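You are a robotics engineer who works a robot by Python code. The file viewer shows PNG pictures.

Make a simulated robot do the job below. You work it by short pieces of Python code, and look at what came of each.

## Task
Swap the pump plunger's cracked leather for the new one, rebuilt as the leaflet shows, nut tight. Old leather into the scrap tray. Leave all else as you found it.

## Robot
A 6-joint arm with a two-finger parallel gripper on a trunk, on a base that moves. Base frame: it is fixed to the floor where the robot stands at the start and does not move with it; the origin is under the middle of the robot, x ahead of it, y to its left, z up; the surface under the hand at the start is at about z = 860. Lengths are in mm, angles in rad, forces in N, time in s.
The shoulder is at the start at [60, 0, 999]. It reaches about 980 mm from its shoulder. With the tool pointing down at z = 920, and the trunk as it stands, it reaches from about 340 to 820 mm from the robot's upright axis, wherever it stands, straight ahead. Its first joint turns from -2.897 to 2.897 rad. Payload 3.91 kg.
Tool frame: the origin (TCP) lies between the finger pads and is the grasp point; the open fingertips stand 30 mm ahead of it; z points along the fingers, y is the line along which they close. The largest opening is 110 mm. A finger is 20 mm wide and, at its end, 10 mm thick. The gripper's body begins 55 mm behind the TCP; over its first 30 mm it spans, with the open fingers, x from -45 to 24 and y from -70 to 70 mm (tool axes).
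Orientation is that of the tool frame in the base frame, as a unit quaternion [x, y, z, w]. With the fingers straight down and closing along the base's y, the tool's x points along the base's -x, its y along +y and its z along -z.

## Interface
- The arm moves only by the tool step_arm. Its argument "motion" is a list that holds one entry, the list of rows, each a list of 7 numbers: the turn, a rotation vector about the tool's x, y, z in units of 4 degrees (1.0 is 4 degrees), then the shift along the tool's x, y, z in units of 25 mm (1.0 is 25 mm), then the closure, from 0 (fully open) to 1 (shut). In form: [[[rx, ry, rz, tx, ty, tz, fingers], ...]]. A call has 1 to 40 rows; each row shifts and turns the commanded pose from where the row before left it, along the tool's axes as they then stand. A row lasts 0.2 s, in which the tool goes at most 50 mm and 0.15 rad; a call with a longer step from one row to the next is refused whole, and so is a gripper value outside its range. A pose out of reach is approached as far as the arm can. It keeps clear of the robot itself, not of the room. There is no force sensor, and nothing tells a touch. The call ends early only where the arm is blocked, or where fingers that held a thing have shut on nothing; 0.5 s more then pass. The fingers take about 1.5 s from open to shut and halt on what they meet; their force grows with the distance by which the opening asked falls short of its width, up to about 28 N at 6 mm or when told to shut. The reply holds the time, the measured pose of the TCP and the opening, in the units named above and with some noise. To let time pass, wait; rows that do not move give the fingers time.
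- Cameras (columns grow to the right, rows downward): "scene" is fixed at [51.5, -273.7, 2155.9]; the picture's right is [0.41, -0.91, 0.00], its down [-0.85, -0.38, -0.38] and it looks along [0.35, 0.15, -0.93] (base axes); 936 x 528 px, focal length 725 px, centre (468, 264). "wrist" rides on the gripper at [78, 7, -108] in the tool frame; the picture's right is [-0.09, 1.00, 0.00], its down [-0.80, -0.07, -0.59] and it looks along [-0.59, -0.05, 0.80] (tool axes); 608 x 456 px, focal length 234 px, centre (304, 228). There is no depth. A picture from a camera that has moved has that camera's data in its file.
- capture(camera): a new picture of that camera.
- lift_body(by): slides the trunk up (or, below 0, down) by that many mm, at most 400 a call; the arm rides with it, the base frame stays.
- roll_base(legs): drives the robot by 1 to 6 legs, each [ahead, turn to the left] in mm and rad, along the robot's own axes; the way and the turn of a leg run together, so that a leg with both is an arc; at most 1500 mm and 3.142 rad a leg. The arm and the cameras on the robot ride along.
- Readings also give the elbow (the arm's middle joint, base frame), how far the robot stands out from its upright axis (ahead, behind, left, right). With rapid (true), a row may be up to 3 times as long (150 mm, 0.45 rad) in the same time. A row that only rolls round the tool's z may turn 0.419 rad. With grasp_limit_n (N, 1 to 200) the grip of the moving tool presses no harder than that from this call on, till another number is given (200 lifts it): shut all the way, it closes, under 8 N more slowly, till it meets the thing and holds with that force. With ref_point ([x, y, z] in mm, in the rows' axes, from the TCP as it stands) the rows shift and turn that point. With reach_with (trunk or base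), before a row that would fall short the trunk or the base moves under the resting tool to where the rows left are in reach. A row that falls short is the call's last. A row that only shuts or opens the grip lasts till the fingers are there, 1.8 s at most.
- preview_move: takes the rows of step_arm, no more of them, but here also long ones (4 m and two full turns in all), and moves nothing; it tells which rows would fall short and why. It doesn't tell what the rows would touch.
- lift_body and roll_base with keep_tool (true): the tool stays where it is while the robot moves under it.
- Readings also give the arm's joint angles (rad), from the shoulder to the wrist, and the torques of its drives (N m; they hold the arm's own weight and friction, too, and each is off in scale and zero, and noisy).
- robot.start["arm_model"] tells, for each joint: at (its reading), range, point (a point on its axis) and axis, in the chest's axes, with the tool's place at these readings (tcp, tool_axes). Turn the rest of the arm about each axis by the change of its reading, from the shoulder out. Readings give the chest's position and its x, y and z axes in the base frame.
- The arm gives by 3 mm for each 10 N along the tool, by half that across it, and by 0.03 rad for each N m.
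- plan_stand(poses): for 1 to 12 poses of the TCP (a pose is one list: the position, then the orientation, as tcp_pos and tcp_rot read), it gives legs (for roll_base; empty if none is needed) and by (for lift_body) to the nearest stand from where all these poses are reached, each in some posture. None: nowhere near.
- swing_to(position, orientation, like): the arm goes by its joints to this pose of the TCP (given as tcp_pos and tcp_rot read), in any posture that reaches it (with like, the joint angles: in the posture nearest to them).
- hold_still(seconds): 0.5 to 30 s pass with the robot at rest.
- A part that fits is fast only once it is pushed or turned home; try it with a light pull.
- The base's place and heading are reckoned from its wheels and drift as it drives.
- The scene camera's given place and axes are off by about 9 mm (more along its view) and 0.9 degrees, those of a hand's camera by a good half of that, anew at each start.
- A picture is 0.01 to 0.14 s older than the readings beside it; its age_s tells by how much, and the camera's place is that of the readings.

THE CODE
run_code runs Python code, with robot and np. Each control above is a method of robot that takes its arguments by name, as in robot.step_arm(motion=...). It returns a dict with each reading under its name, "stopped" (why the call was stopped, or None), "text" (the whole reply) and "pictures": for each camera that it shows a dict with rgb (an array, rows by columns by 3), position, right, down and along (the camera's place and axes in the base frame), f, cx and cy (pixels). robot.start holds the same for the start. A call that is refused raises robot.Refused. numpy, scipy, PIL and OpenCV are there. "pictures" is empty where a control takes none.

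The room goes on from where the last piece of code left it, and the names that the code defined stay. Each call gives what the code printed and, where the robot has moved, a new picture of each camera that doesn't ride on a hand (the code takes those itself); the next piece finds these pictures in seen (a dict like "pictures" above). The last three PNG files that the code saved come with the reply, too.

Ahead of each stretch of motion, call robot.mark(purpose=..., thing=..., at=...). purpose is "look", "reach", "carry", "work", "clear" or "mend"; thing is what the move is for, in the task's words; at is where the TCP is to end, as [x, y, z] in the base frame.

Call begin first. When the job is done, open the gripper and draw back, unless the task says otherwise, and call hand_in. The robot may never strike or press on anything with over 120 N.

Request:
begin()

```text
The code runs in /workdir/runs/start0.
t: 0.0
tcp_pos: [366.8, 222.2, 1178.5]
tcp_rot: [0.001, 1.0, 0.0, 0.0]
grip_width: 109.8
joint angles: [-0.627, -0.075, 0.0, 1.792, 0.0, 1.422, 0.627]
joint torques: [0.05, -13.6, -0.49, -7.71, -0.05, 0.11, -0.05]
elbow: [67.0, 5.8, 1400.6]
trunk travel left (down, up): [-424.0, 186.0]
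robot x, y, heading: [0.1, 1.4, 0.001]
stands out: [421.0, 260.0, 293.0, 263.0]
chest position: [0.2, -0.8, 997.8]
chest axes: [[1.0, 0.0, 0.0], [0.0, 1.0, 0.0], [0.0, 0.0, 1.0]]
at 0 s; pictures: scene
```

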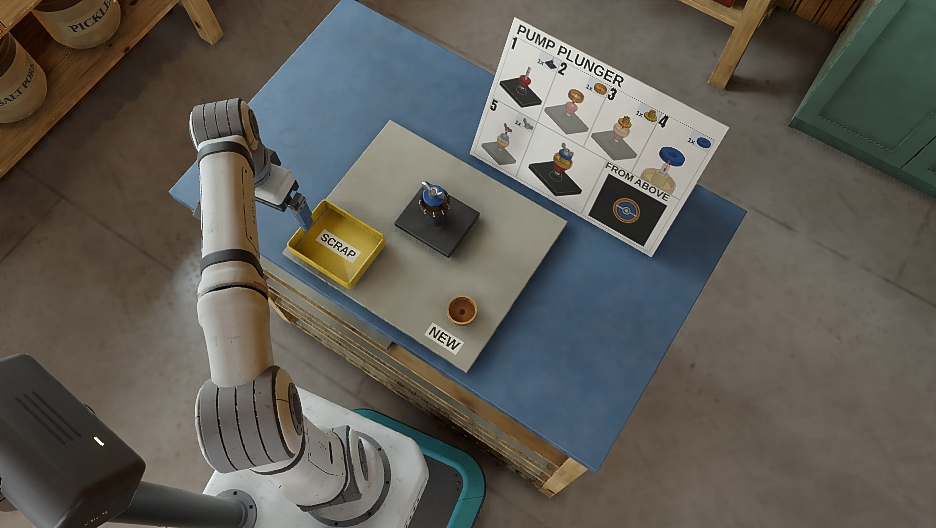

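```python
from PIL import Image
import cv2
print(robot.start.keys())
print(robot.start['arm_model'])
s=robot.capture(camera='scene'); p=s['pictures']['scene']
print({k:v for k,v in p.items() if k!='rgb'})
im=Image.fromarray(p['rgb']); im.save('scene0.png')
im.crop((460,5,740,265)).resize((1400,1300),Image.LANCZOS).save('leaf.png')
im.crop((370,160,510,340)).resize((980,1260),Image.LANCZOS).save('pl.png')
w=robot.capture(camera='wrist'); pw=w['pictures']['wrist']
print({k:v for k,v in pw.items() if k!='rgb'})
Image.fromarray(pw['rgb']).resize((1216,912),Image.LANCZOS).save('w0.png')
```

```text
dict_keys(['stopped', 'text', 't', 'tcp_pos', 'tcp_rot', 'grip_width', 'joint angles', 'joint torques', 'elbow', 'trunk travel left (down, up)', 'robot x, y, heading', 'stands out', 'chest position', 'chest axes', 'pictures', 'arm_model'])
{'at': [-0.62692, -0.07487, 0.0, 1.79333, 0.0, 1.42314, 0.6271], 'range': [[-2.86234, 2.86234], [-1.46608, 2.05949], [0.0, 0.0], [0.03491, 2.56563], [-2.86234, 2.86234], [-2.00713, 2.00713], [-3.00197, 3.00197]], 'point': [[60.0, 0.0, -159.8], [60.0, 0.0, 0.2], [52.7, -5.3, 119.8], [66.3, 4.5, 401.9], [165.6, 76.5, 421.8], [367.1, 222.5, 384.8], [367.1, 222.5, 314.8]], 'axis': [[0.0, 0.0, -1.0], [-0.5867, 0.8098, 0.0], [0.0, 0.0, 0.0], [-0.5867, 0.8098, 0.0], [0.801, 0.5803, -0.1471], [-0.5867, 0.8098, 0.0], [0.0001, 0.0, -1.0]], 'slides': [False, False, False, False, False, False, False], 'tcp': [367.1, 222.5, 179.8], 'tool_axes': [[-1.0, 0.0, -0.0001], [0.0, 1.0, 0.0], [0.0001, 0.0, -1.0]]}
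{'position': array([  51.5, -273.7, 2155.9]), 'right': array([ 0.4063, -0.9138,  0.    ]), 'down': array([-0.8454, -0.3759, -0.3795]), 'along': array([ 0.3467,  0.1542, -0.9252]), 'f': 725.3, 'cx': 468.0, 'cy': 264.0, 'age_s': 0.086}
{'position': array([ 290.1,  228.1, 1286.5]), 'right': array([8.94e-02, 9.96e-01, 7.00e-04]), 'down': array([ 0.8002, -0.0723,  0.5954]), 'along': array([ 0.5931, -0.0525, -0.8035]), 'f': 233.8, 'cx': 304.0, 'cy': 228.0, 'age_s': 0.034}
at 0 s; pictures: leaf.png, pl.png, w0.png
```

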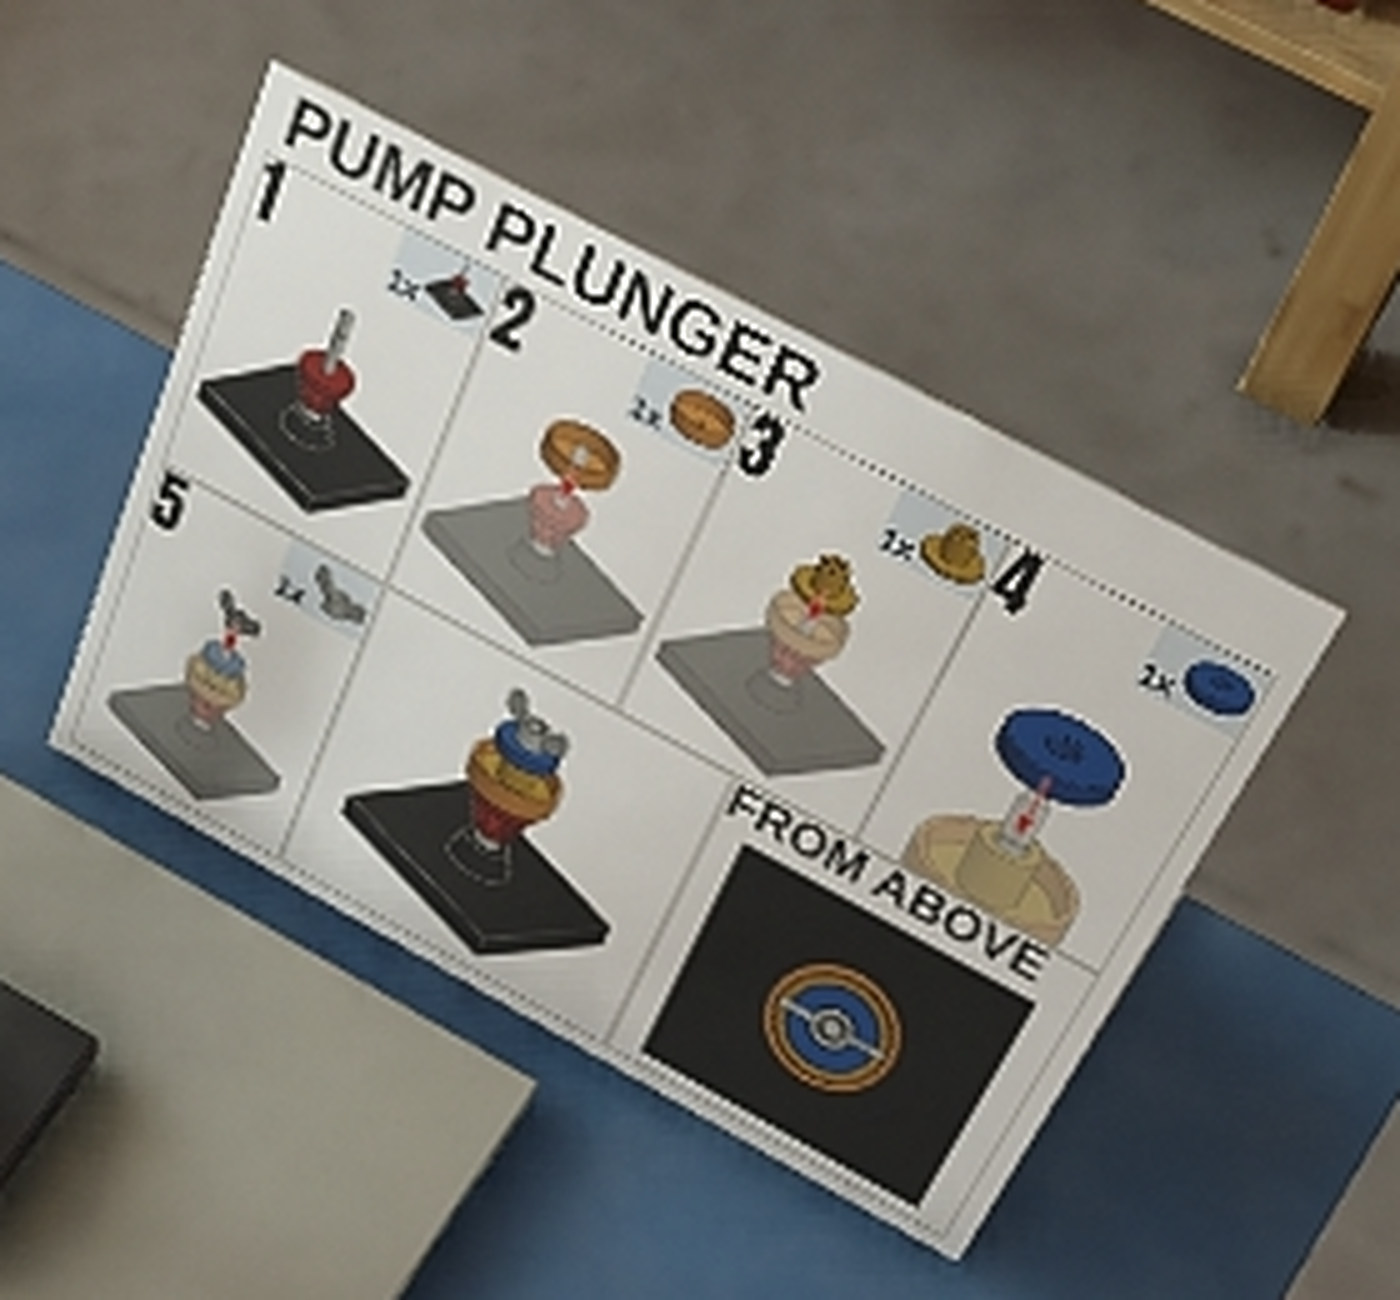

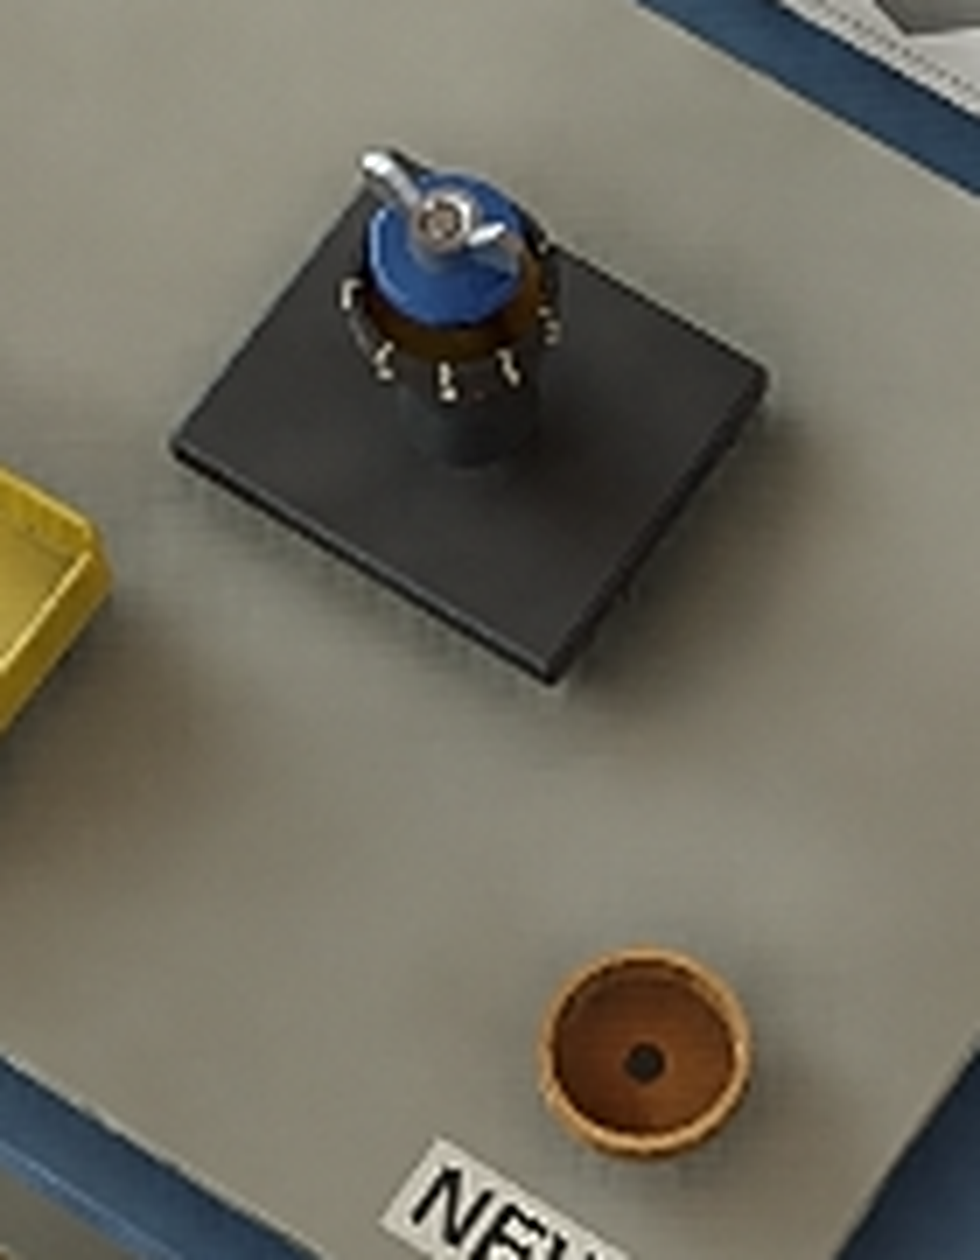

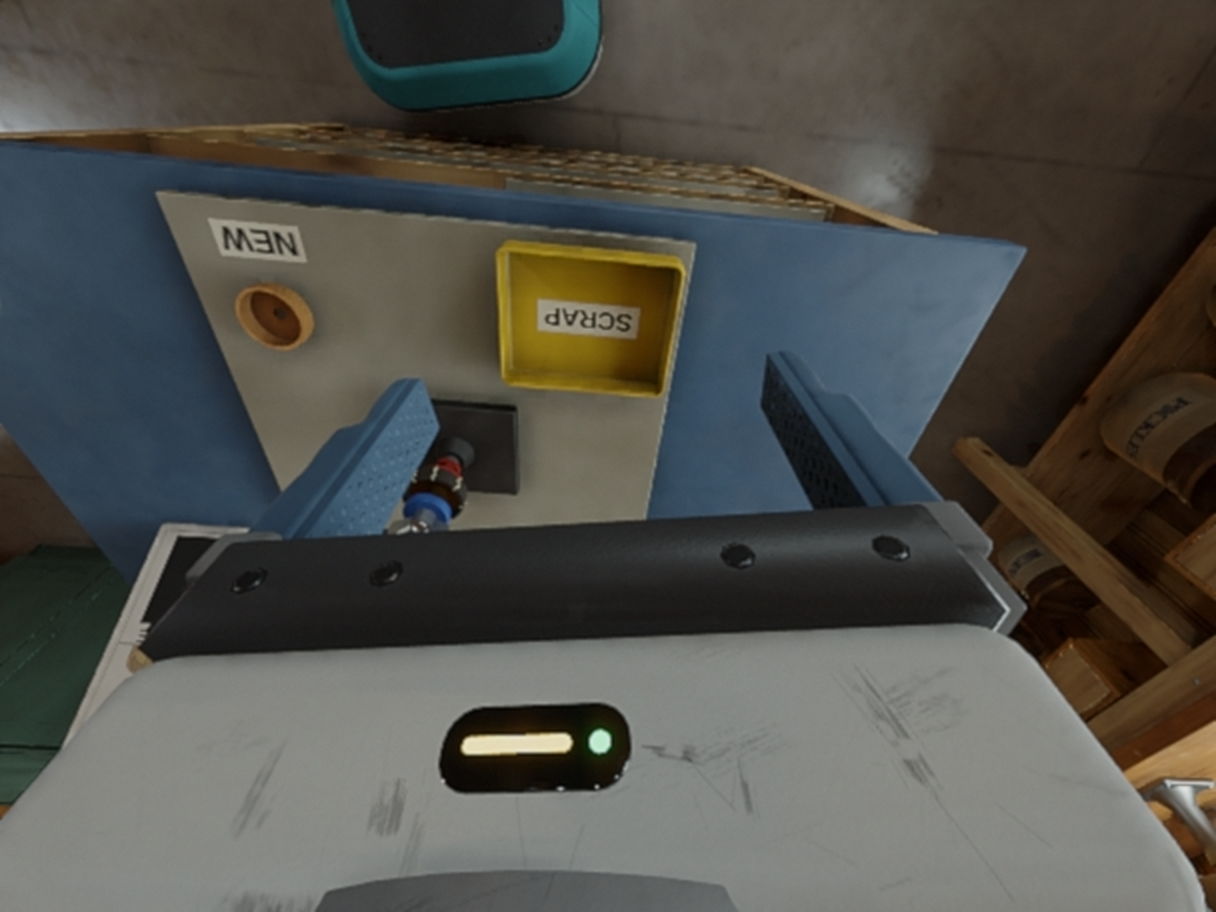

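```python
from scipy.spatial.transform import Rotation as Rot
def cap(cam,n=1):
    acc=None
    ps=[]
    for i in range(n):
        r=robot.capture(camera=cam); p=r['pictures'][cam]; ps.append(p)
    q=dict(ps[-1]); q['rgb']=np.mean([p['rgb'].astype(float) for p in ps],0)
    for k in ['position','right','down','along']:
        q[k]=np.mean([p[k] for p in ps],0)
    return q
def ray(p,u,v):
    d=p['along']+p['right']*(u-p['cx'])/p['f']+p['down']*(v-p['cy'])/p['f']
    return np.array(p['position'],float),d/np.linalg.norm(d)
def onz(p,u,v,z):
    o,d=ray(p,u,v); return o+d*(z-o[2])/d[2]
def proj(p,X):
    d=np.array(X,float)-p['position']; z=d@p['along']
    return np.stack([p['cx']+p['f']*(d@p['right'])/z,p['cy']+p['f']*(d@p['down'])/z],-1)
def tri(*rs):
    A=np.zeros((3,3));b=np.zeros(3)
    for o,d in rs:
        M=np.eye(3)-np.outer(d,d);A+=M;b+=M@o
    X=np.linalg.solve(A,b)
    return X,[np.linalg.norm(np.cross(X-o,d)) for o,d in rs]
def crop(p,box,sc,name,gamma=1.0,grid=0):
    a=np.clip(p['rgb'],0,255)/255.
    a=(a**gamma*255).astype(np.float32)
    x0,y0,x1,y1=box
    c=cv2.resize(a[y0:y1,x0:x1],None,fx=sc,fy=sc,interpolation=cv2.INTER_CUBIC)
    c=np.clip(c,0,255).astype(np.uint8).copy()
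    if grid:
        for x in range((x0//grid+1)*grid,x1,grid):
            X=int((x-x0)*sc); cv2.line(c,(X,0),(X,12),(0,255,0),1); cv2.putText(c,str(x),(X-12,26),0,0.4,(0,255,0),1)
            for y in range((y0//grid+1)*grid,y1,grid):
                cv2.circle(c,(X,int((y-y0)*sc)),1,(0,255,0),-1)
        for y in range((y0//grid+1)*grid,y1,grid):
            Y=int((y-y0)*sc); cv2.line(c,(0,Y),(12,Y),(0,255,0),1); cv2.putText(c,str(y),(14,Y+4),0,0.4,(0,255,0),1)
    if name: Image.fromarray(c).save(name)
    return c
S0=cap('scene',12); W0=cap('wrist',12)
src=np.float32([[514.5,17],[729,127],[652,257],[470,153.5]])-0.5
dst=np.float32([[0,0],[1500,0],[1500,1050],[0,1050]])
H=cv2.getPerspectiveTransform(src,dst)
L=cv2.warpPerspective(S0['rgb'].astype(np.float32),H,(1500,1050),flags=cv2.INTER_LANCZOS4)
Image.fromarray(np.clip(L,0,255).astype(np.uint8)).save('leaf.png')
crop(S0,(385,170,495,265),12,'pl.png',0.6,10)
crop(W0,(100,100,360,290),5,'w0.png',0.7,20)
print(robot.capture(camera='scene')['text'])
```

```text
taken
at 0 s; pictures: leaf.png, pl.png, w0.png
```

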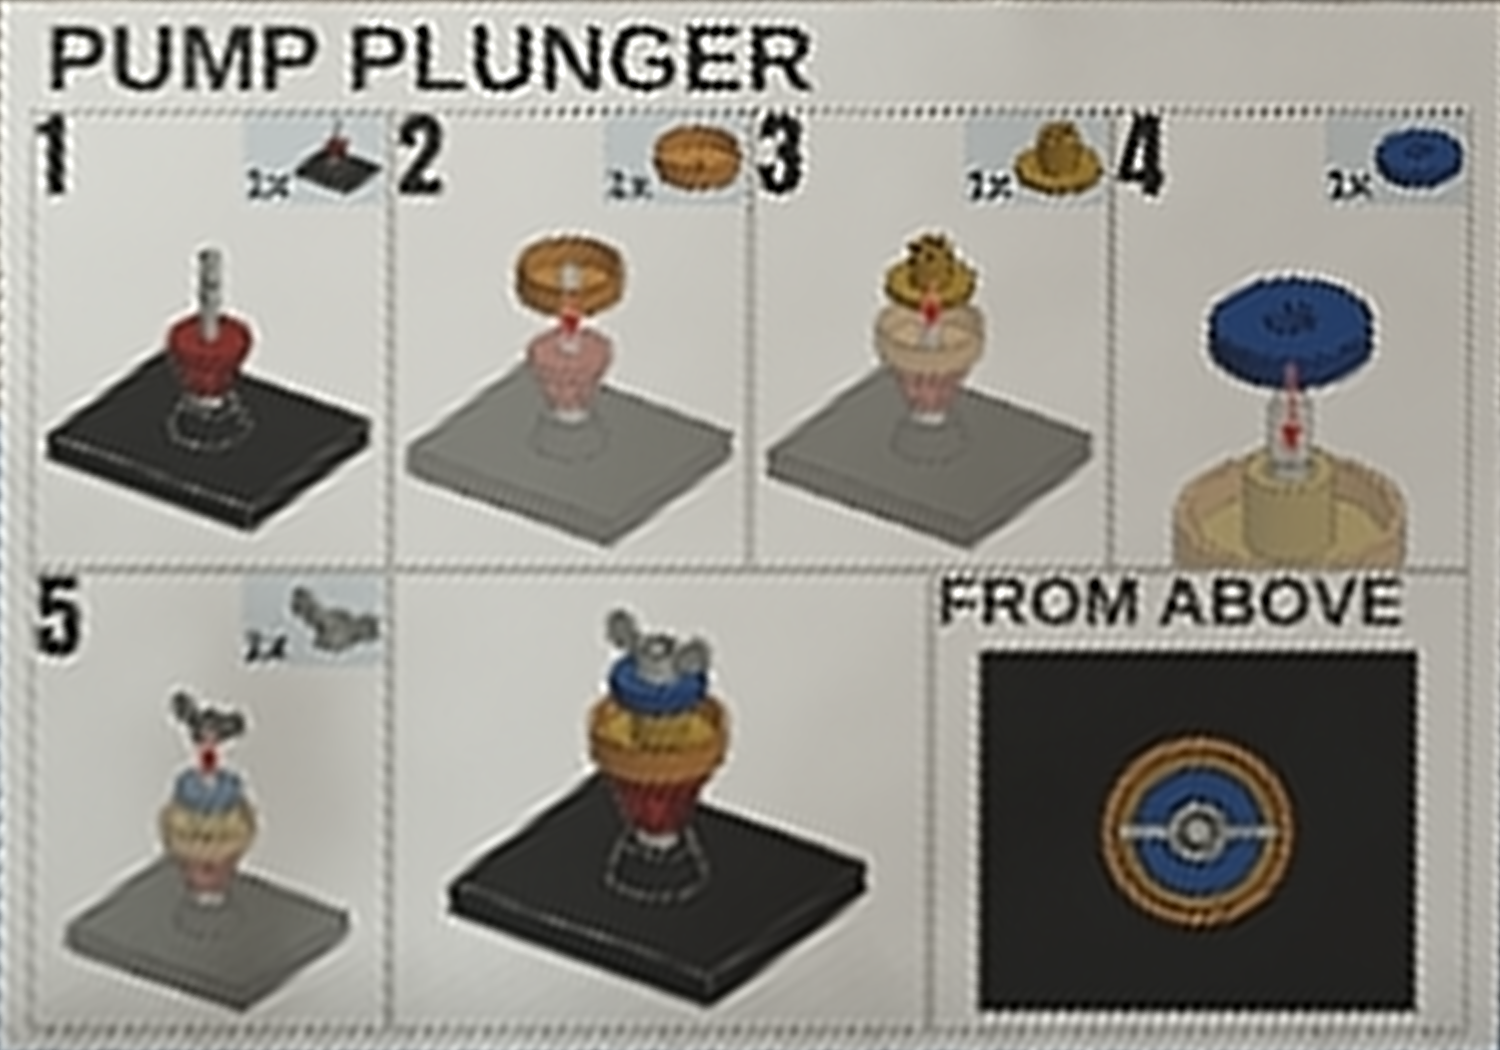

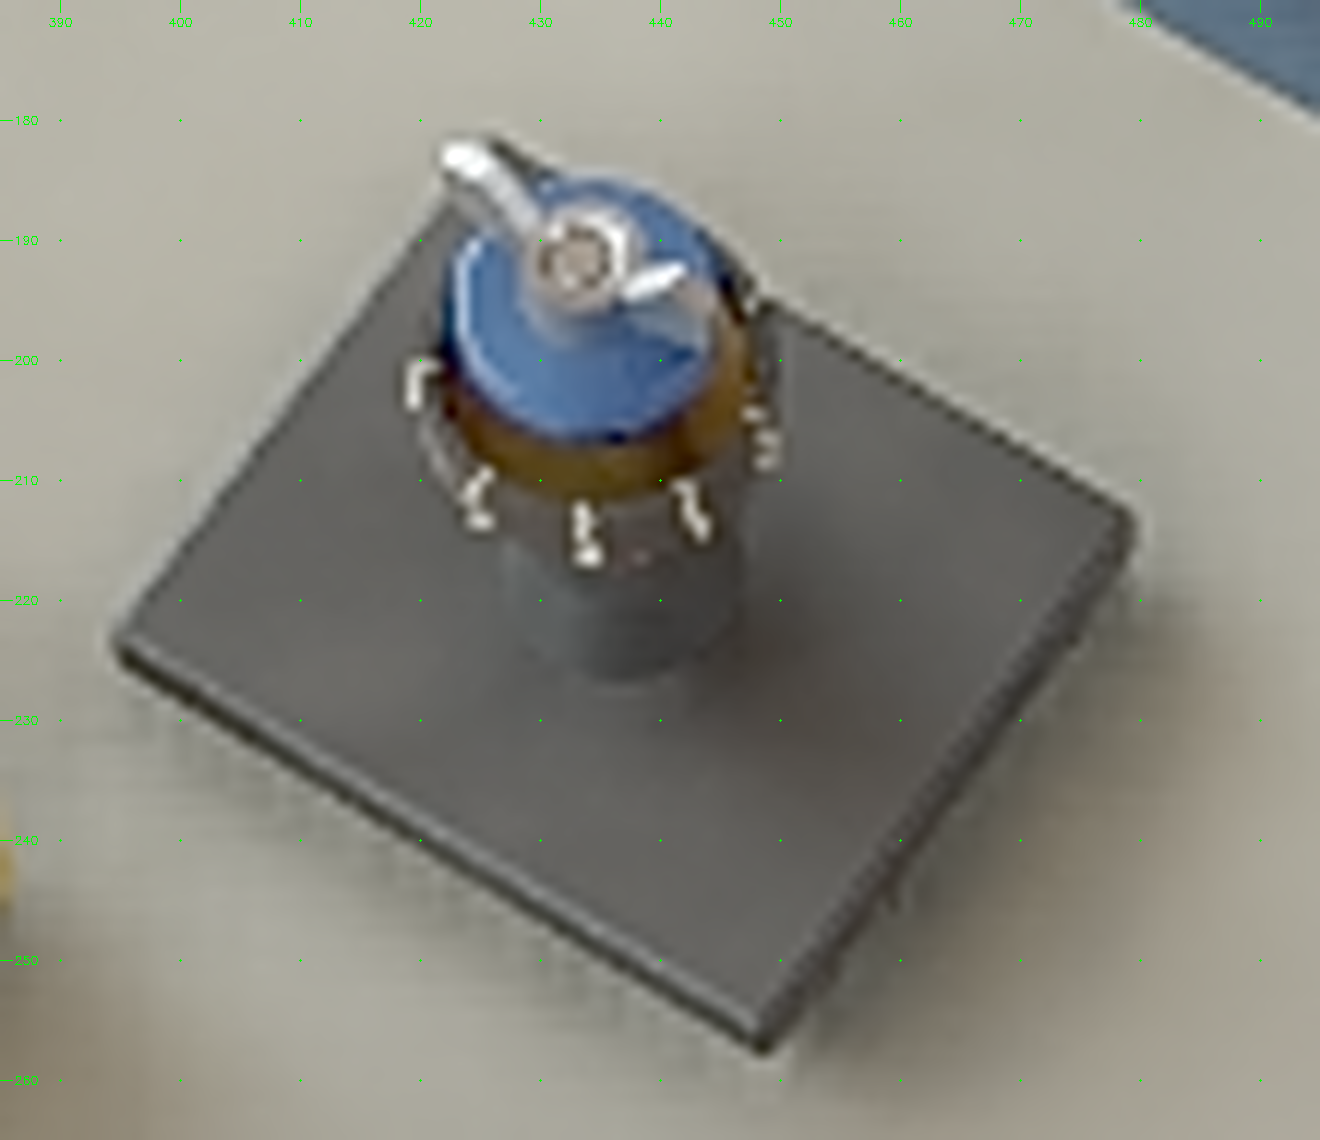

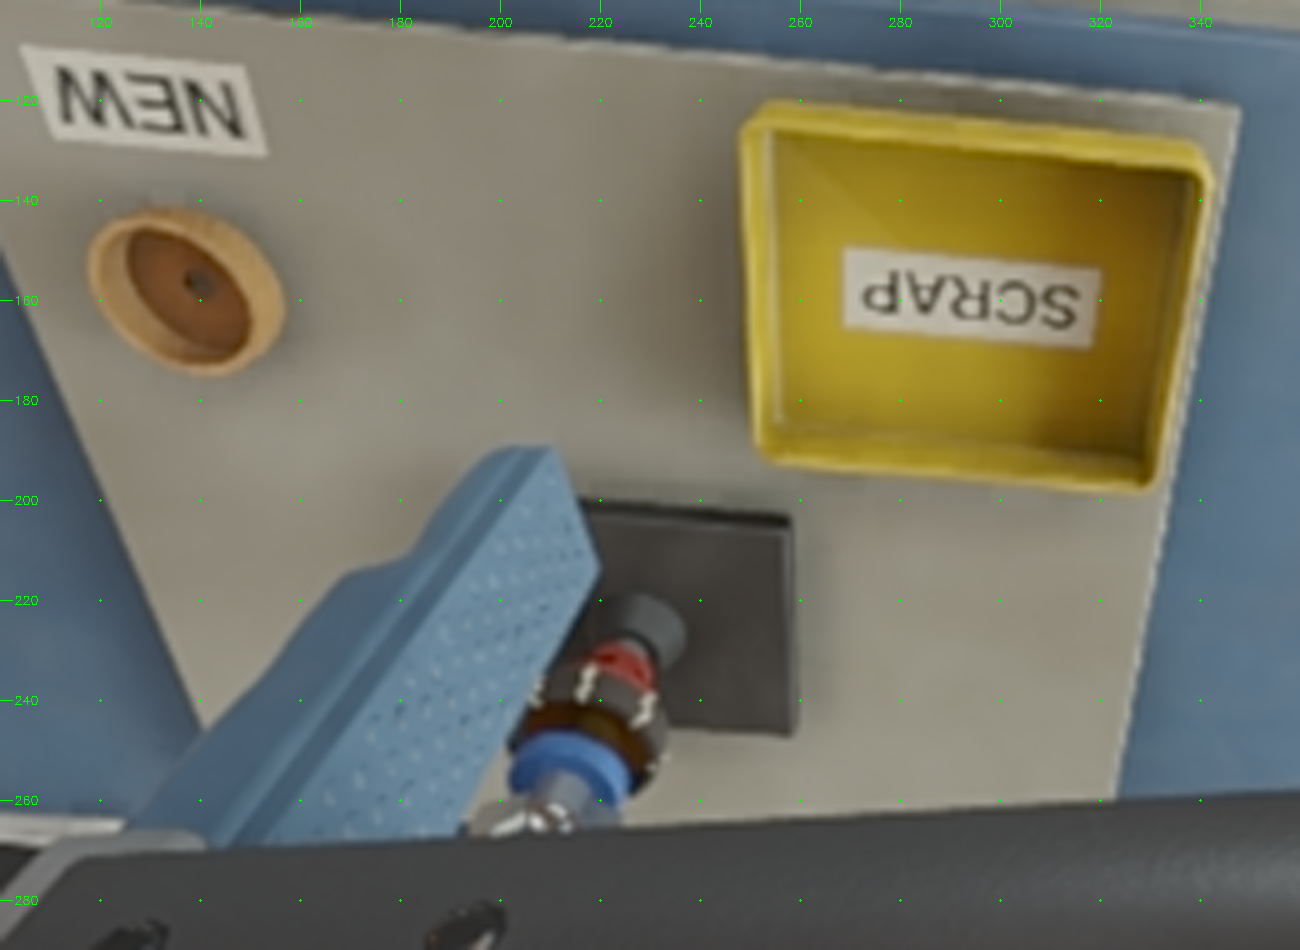

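```python
prs={'newhole':((462,311.9),(140,156.4)),'plateNL':((394.5,223),(258,205.5)),'plateFL':((425.5,181),(258.7,247)),'matNR':((467.5,372),(79,95.5)),'matNL':((282.5,252),(348,121.5)),
'nut':((432.8,191.8),(207.5,264)),'washer':((433.8,195.5),(213,257))}
for k,(a,b) in prs.items():
    print(k,tri(ray(S0,*a),ray(W0,*b)), onz(S0,*a,862).round(1), onz(W0,*b,862).round(1))
for k,a in {'matFL':(390.5,120.5),'matFR':(567,221),'leafBL':(470,153.5),'leafBR':(652,257),'plateNR':(448.5,257),'plateFR':(479.5,213),'scrap':(338,245)}.items(): print(k,onz(S0,*a,862).round(1))
crop(S0,(270,100,590,390),4,'pl.png',0.8,20);
```

```text
newhole (array([427.48098038, -87.84709937, 863.45711892]), [np.float64(14.411244383365242), np.float64(14.41124438336527)]) [443.  -87.2 862. ] [412.9 -85.7 862. ]
plateNL (array([550.60427518, 108.4653537 , 854.550493  ]), [np.float64(9.397976711260338), np.float64(9.397976711260092)]) [557.3 110.1 862. ] [535.9 109.  862. ]
plateFL (array([659.11147629,  89.35354021, 862.58445202]), [np.float64(8.043475460399913), np.float64(8.043475460399778)]) [667.3  94.3 862. ] [650.3  86.8 862. ]
matNR (array([ 326.15140027, -140.51215945,  859.44749075]), [np.float64(16.459362841709908), np.float64(16.45936284170987)]) [ 342.2 -143.4  862. ] [ 310.  -132.6  862. ]
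matNL (array([409.05633505, 297.93206728, 826.26982159]), [np.float64(13.729725539604088), np.float64(13.72972553960422)]) [413.1 281.3 862. ] [387.  294.4 862. ]
nut (array([582.92158512,  31.61907382, 990.53587821]), [np.float64(8.493656111411635), np.float64(8.493656111411752)]) [651.   70.4 862. ] [695.1 -54.9 862. ]
washer (array([587.3355575 ,  32.92979563, 967.79175879]), [np.float64(8.368248097149236), np.float64(8.368248097149285)]) [644.2  65.  862. ] [672.5 -33.1 862. ]
matFL [767.7 222.8 862. ]
matFR [ 699.8 -199.5  862. ]
leafBL [762.5  38.  862. ]
leafBR [ 694.5 -377.6  862. ]
plateNR [534.4 -17.6 862. ]
plateFR [645.6 -34.4 862. ]
scrap [470.  189.8 862. ]
at 0 s; pictures: pl.png
```

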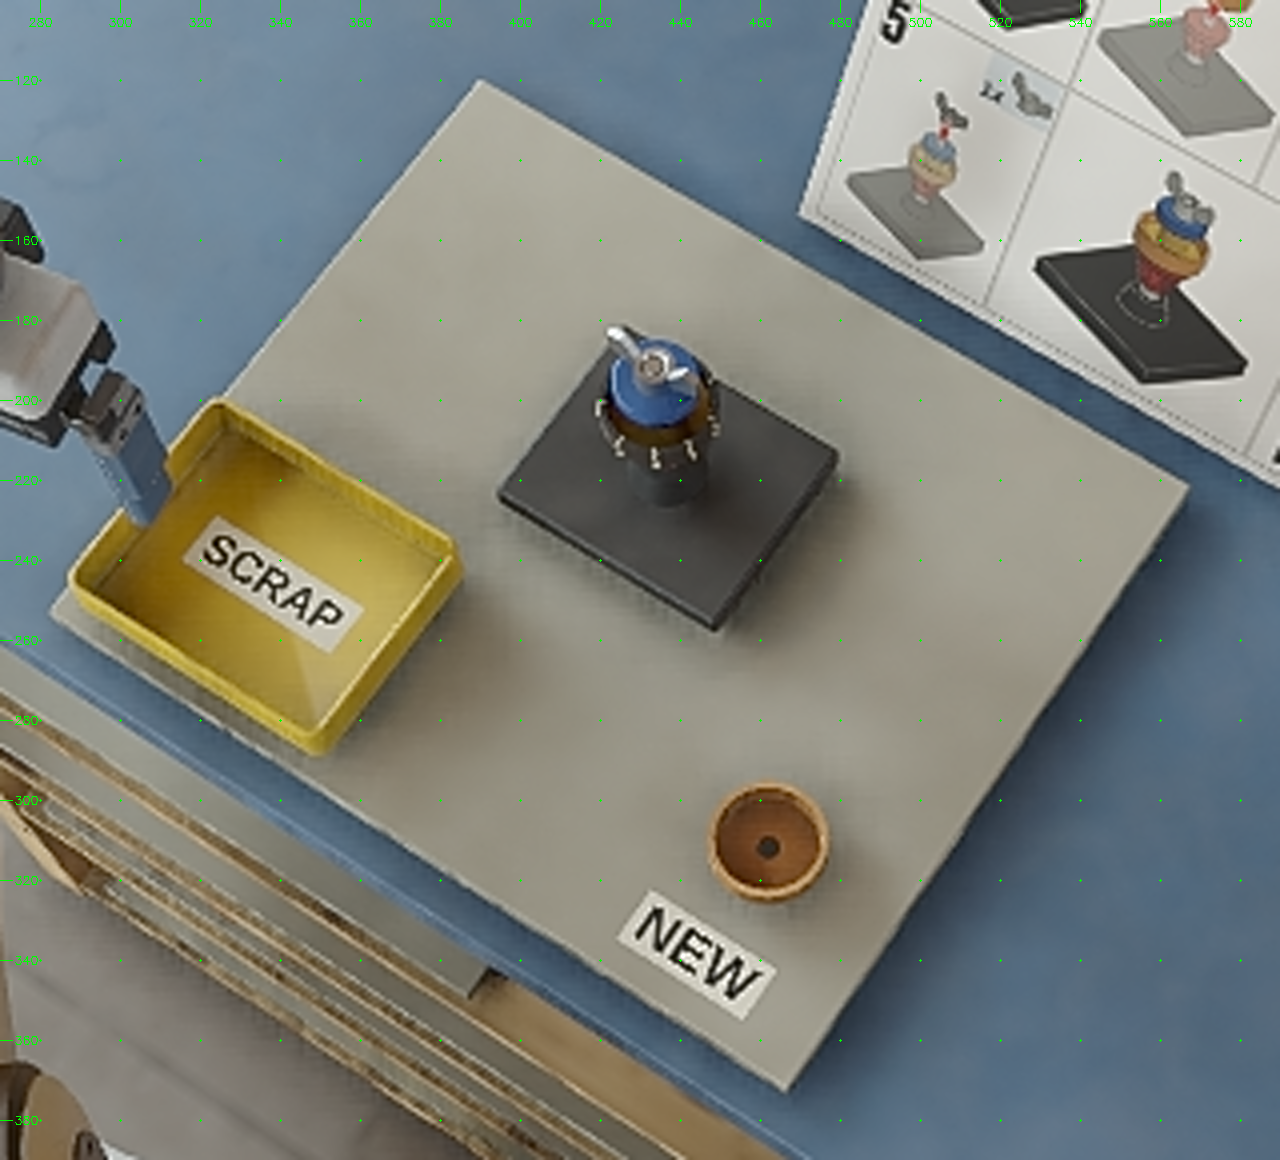

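```python
st=robot.start
R0=Rot.from_quat(st['tcp_rot']).as_matrix(); P0=np.array(st['tcp_pos'])
for y in (-55,55):
    for x in (10,-10):
        print(x,y,proj(W0,P0+R0@np.array([x,y,30.])).round(1),proj(W0,P0+R0@np.array([x,y,0.])).round(1))
a=crop(W0,(110,170,240,290),6,None,0.7,10); b=crop(W0,(370,160,500,280),6,None,0.6,10)
Image.fromarray(np.hstack([a,b])).save('f.png')
crop(W0,(0,0,608,456),2.5,'w0.png',0.8,20);
r=robot.capture(camera='wrist'); print({k:v for k,v in r.items() if k!='pictures'})
for i in range(4):
    p=robot.capture(camera='wrist')['pictures']['wrist']; print({k:v for k,v in p.items() if k!='rgb'})
```

```text
10 -55 [220.6 190.7] [205.1 216.1]
-10 -55 [229.1 216. ] [216.3 243.5]
10 55 [390.6 177. ] [407.5 200.8]
-10 55 [386.7 204.2] [401.5 230.8]
{'stopped': None, 'text': 'taken', 'taken': ''}
{'position': array([ 290.1,  228.1, 1286.5]), 'right': array([8.94e-02, 9.96e-01, 7.00e-04]), 'down': array([ 0.8002, -0.0723,  0.5954]), 'along': array([ 0.5931, -0.0525, -0.8035]), 'f': 233.8, 'cx': 304.0, 'cy': 228.0, 'age_s': 0.034}
{'position': array([ 290.1,  228.1, 1286.5]), 'right': array([8.94e-02, 9.96e-01, 7.00e-04]), 'down': array([ 0.8002, -0.0723,  0.5954]), 'along': array([ 0.5931, -0.0525, -0.8035]), 'f': 233.8, 'cx': 304.0, 'cy': 228.0, 'age_s': 0.034}
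{'position': array([ 290.1,  228.1, 1286.5]), 'right': array([8.94e-02, 9.96e-01, 7.00e-04]), 'down': array([ 0.8002, -0.0723,  0.5954]), 'along': array([ 0.5931, -0.0525, -0.8035]), 'f': 233.8, 'cx': 304.0, 'cy': 228.0, 'age_s': 0.034}
{'position': array([ 290.1,  228.1, 1286.5]), 'right': array([8.94e-02, 9.96e-01, 7.00e-04]), 'down': array([ 0.8002, -0.0723,  0.5954]), 'along': array([ 0.5931, -0.0525, -0.8035]), 'f': 233.8, 'cx': 304.0, 'cy': 228.0, 'age_s': 0.034}
at 0 s; pictures: f.png, w0.png
```

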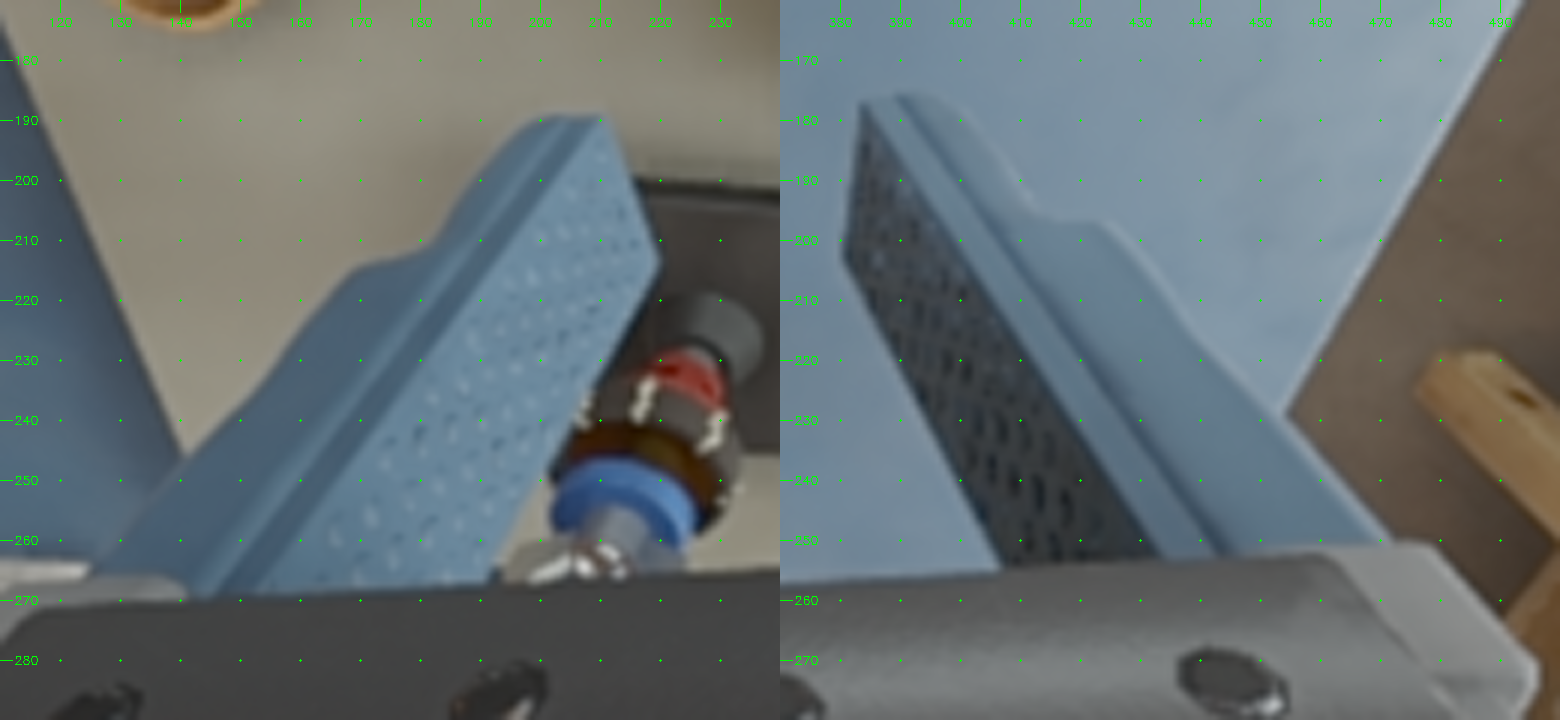

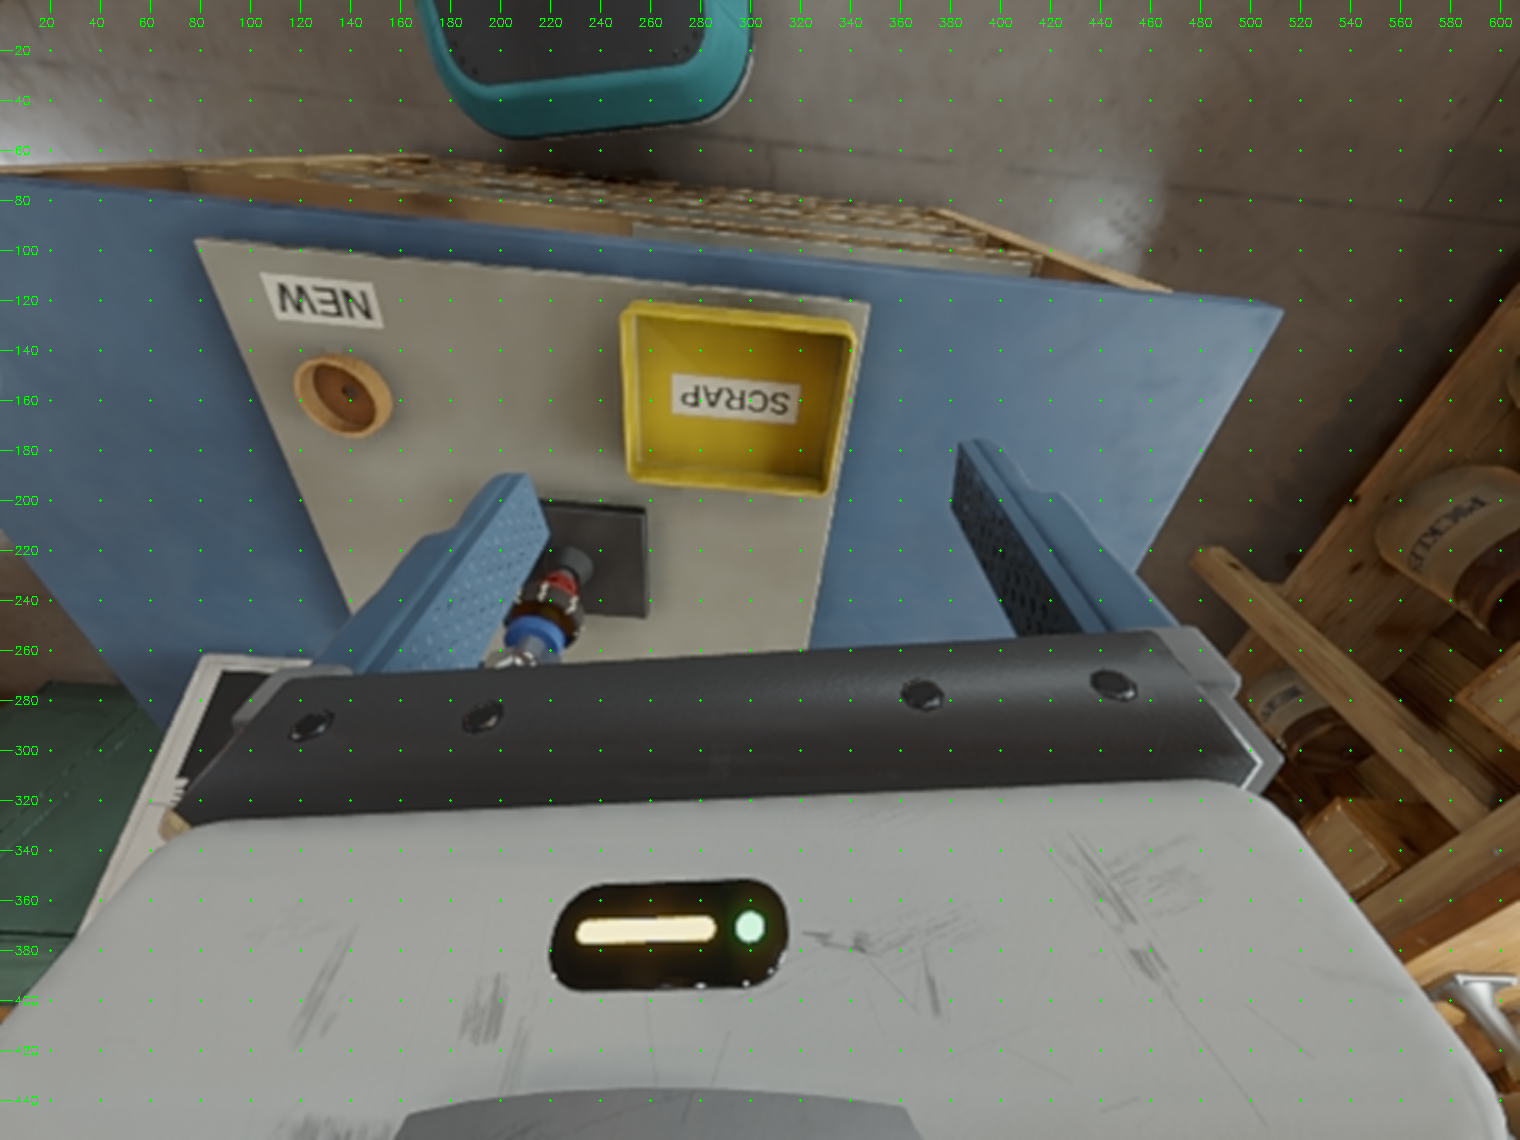

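```python
RD=np.array([[-1,0,0],[0,1,0],[0,0,-1.]])
def Ryaw(deg): return Rot.from_euler('z',deg,degrees=True).as_matrix()@RD
C={'p':np.array([367.1,222.2,1178.5]),'yaw':0.0,'w':110.0}
last=dict(robot.start)
LOG=[]
def cl(w): return float(np.clip(1-w/110.,0,1))
def yaw_of(r):
    M=Rot.from_quat(r['tcp_rot']).as_matrix(); return np.degrees(np.arctan2(-M[0,1],M[1,1]))
def show(r):
    M=Rot.from_quat(r['tcp_rot']).as_matrix()
    print('t',r['t'],'pos',r['tcp_pos'],'cmd',C['p'].round(1),'yaw %.1f/%.1f'%(yaw_of(r),C['yaw']),'zax',M[:2,2].round(3),'w',r['grip_width'],'stop',r['stopped'],'\n   q',r['joint angles'],'tau',r['joint torques'],'chest',r['chest position'])
def rows_for(wps):
    rows=[];p=C['p'].copy();y=C['yaw']
    for (p2,y2,w) in wps:
        t=Ryaw(y).T@(np.array(p2,float)-p)/25.
        rows.append([0,0,float(-(y2-y)/4.),*map(float,t),cl(w)]); p=np.array(p2,float);y=y2
    return rows
def run(wps,quiet=False,**kw):
    global last
    r=robot.step_arm(motion=[rows_for(wps)],**kw)
    C['p']=np.array(wps[-1][0],float);C['yaw']=wps[-1][1];C['w']=wps[-1][2]
    last=r; LOG.append(({k:v for k,v in r.items() if k!='pictures'},dict(C)))
    if not quiet or r['stopped']: show(r)
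    if r['stopped']: print(r['text'])
    return r
def line(p2=None,y2=None,w=None,v=35.,om=7.,frm=None,ease=True):
    p1,y1,w1=frm if frm else (C['p'],C['yaw'],C['w'])
    p1=np.array(p1,float)
    p2=p1 if p2 is None else np.array(p2,float); y2=y1 if y2 is None else y2; w=w1 if w is None else w
    n=max(1,int(np.ceil(max(np.linalg.norm(p2-p1)/v,abs(y2-y1)/om)-1e-9)))
    ww=np.ones(n)
    if ease and n>=2: ww=np.r_[0.5,np.ones(n-1),0.5]
    s=np.cumsum(ww)/ww.sum()
    return [(p1+(p2-p1)*a,y1+(y2-y1)*a,w) for a in s]
VIEWS=[]
def snap(name=None):
    p=cap('wrist'); p['tcp']=np.array(last['tcp_pos']); p['R']=Rot.from_quat(last['tcp_rot']).as_matrix(); p['w']=last['grip_width']; p['cmd']=dict(C)
    VIEWS.append(p)
    if name: crop(p,(0,0,608,300),2.5,name,0.8,20)
    return p
snap()
robot.mark(purpose='reach',thing='wing nut',at=[585,35,1010])
A=np.array([585,35,1085.]); M1=C['p']+(A-C['p'])*0.55
run(line(M1,-55,110,om=8)); print(last['text']); snap('v1.png')
run(line(A,-100,60,om=8)); snap('v2.png')
```

```text
t 2.1 pos [486.7, 120.0, 1126.7] cmd [ 486.9  119.2 1127.1] yaw -55.0/-55.0 zax [-0.005 -0.002] w 109.8 stop None 
   q [-0.272, 0.099, 0.0, 1.738, -0.002, 1.307, 1.234] tau [0.38, -17.95, -0.77, -7.82, 0.05, 0.08, 0.01] chest [0.4, -0.8, 997.8]
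t: 2.1
tcp_pos: [486.7, 120.0, 1126.7]
tcp_rot: [0.462, 0.887, -0.002, -0.002]
grip_width: 109.8
joint angles: [-0.272, 0.099, 0.0, 1.738, -0.002, 1.307, 1.234]
joint torques: [0.38, -17.95, -0.77, -7.82, 0.05, 0.08, 0.01]
elbow: [133.0, 20.8, 1393.5]
joints allow a turn about the tool's z of: [1.745, -4.189]
trunk travel left (down, up): [-424.0, 186.0]
robot x, y, heading: [0.1, 1.4, 0.001]
stands out: [551.0, 260.0, 263.0, 263.0]
chest position: [0.4, -0.8, 997.8]
chest axes: [[1.0, 0.0, -0.0002], [0.0, 1.0, -0.0001], [0.0002, 0.0001, 1.0]]
t 4.0 pos [585.5, 36.0, 1084.6] cmd [ 585.   35. 1085.] yaw -100.2/-100.0 zax [-0.    -0.003] w 60.0 stop None 
   q [-0.07, 0.323, 0.0, 1.553, -0.003, 1.267, 1.82] tau [-0.28, -25.91, -0.67, -7.33, -0.11, -0.03, -0.02] chest [0.3, -0.8, 997.8]
at 4 s; pictures: scene, v1.png, v2.png
```

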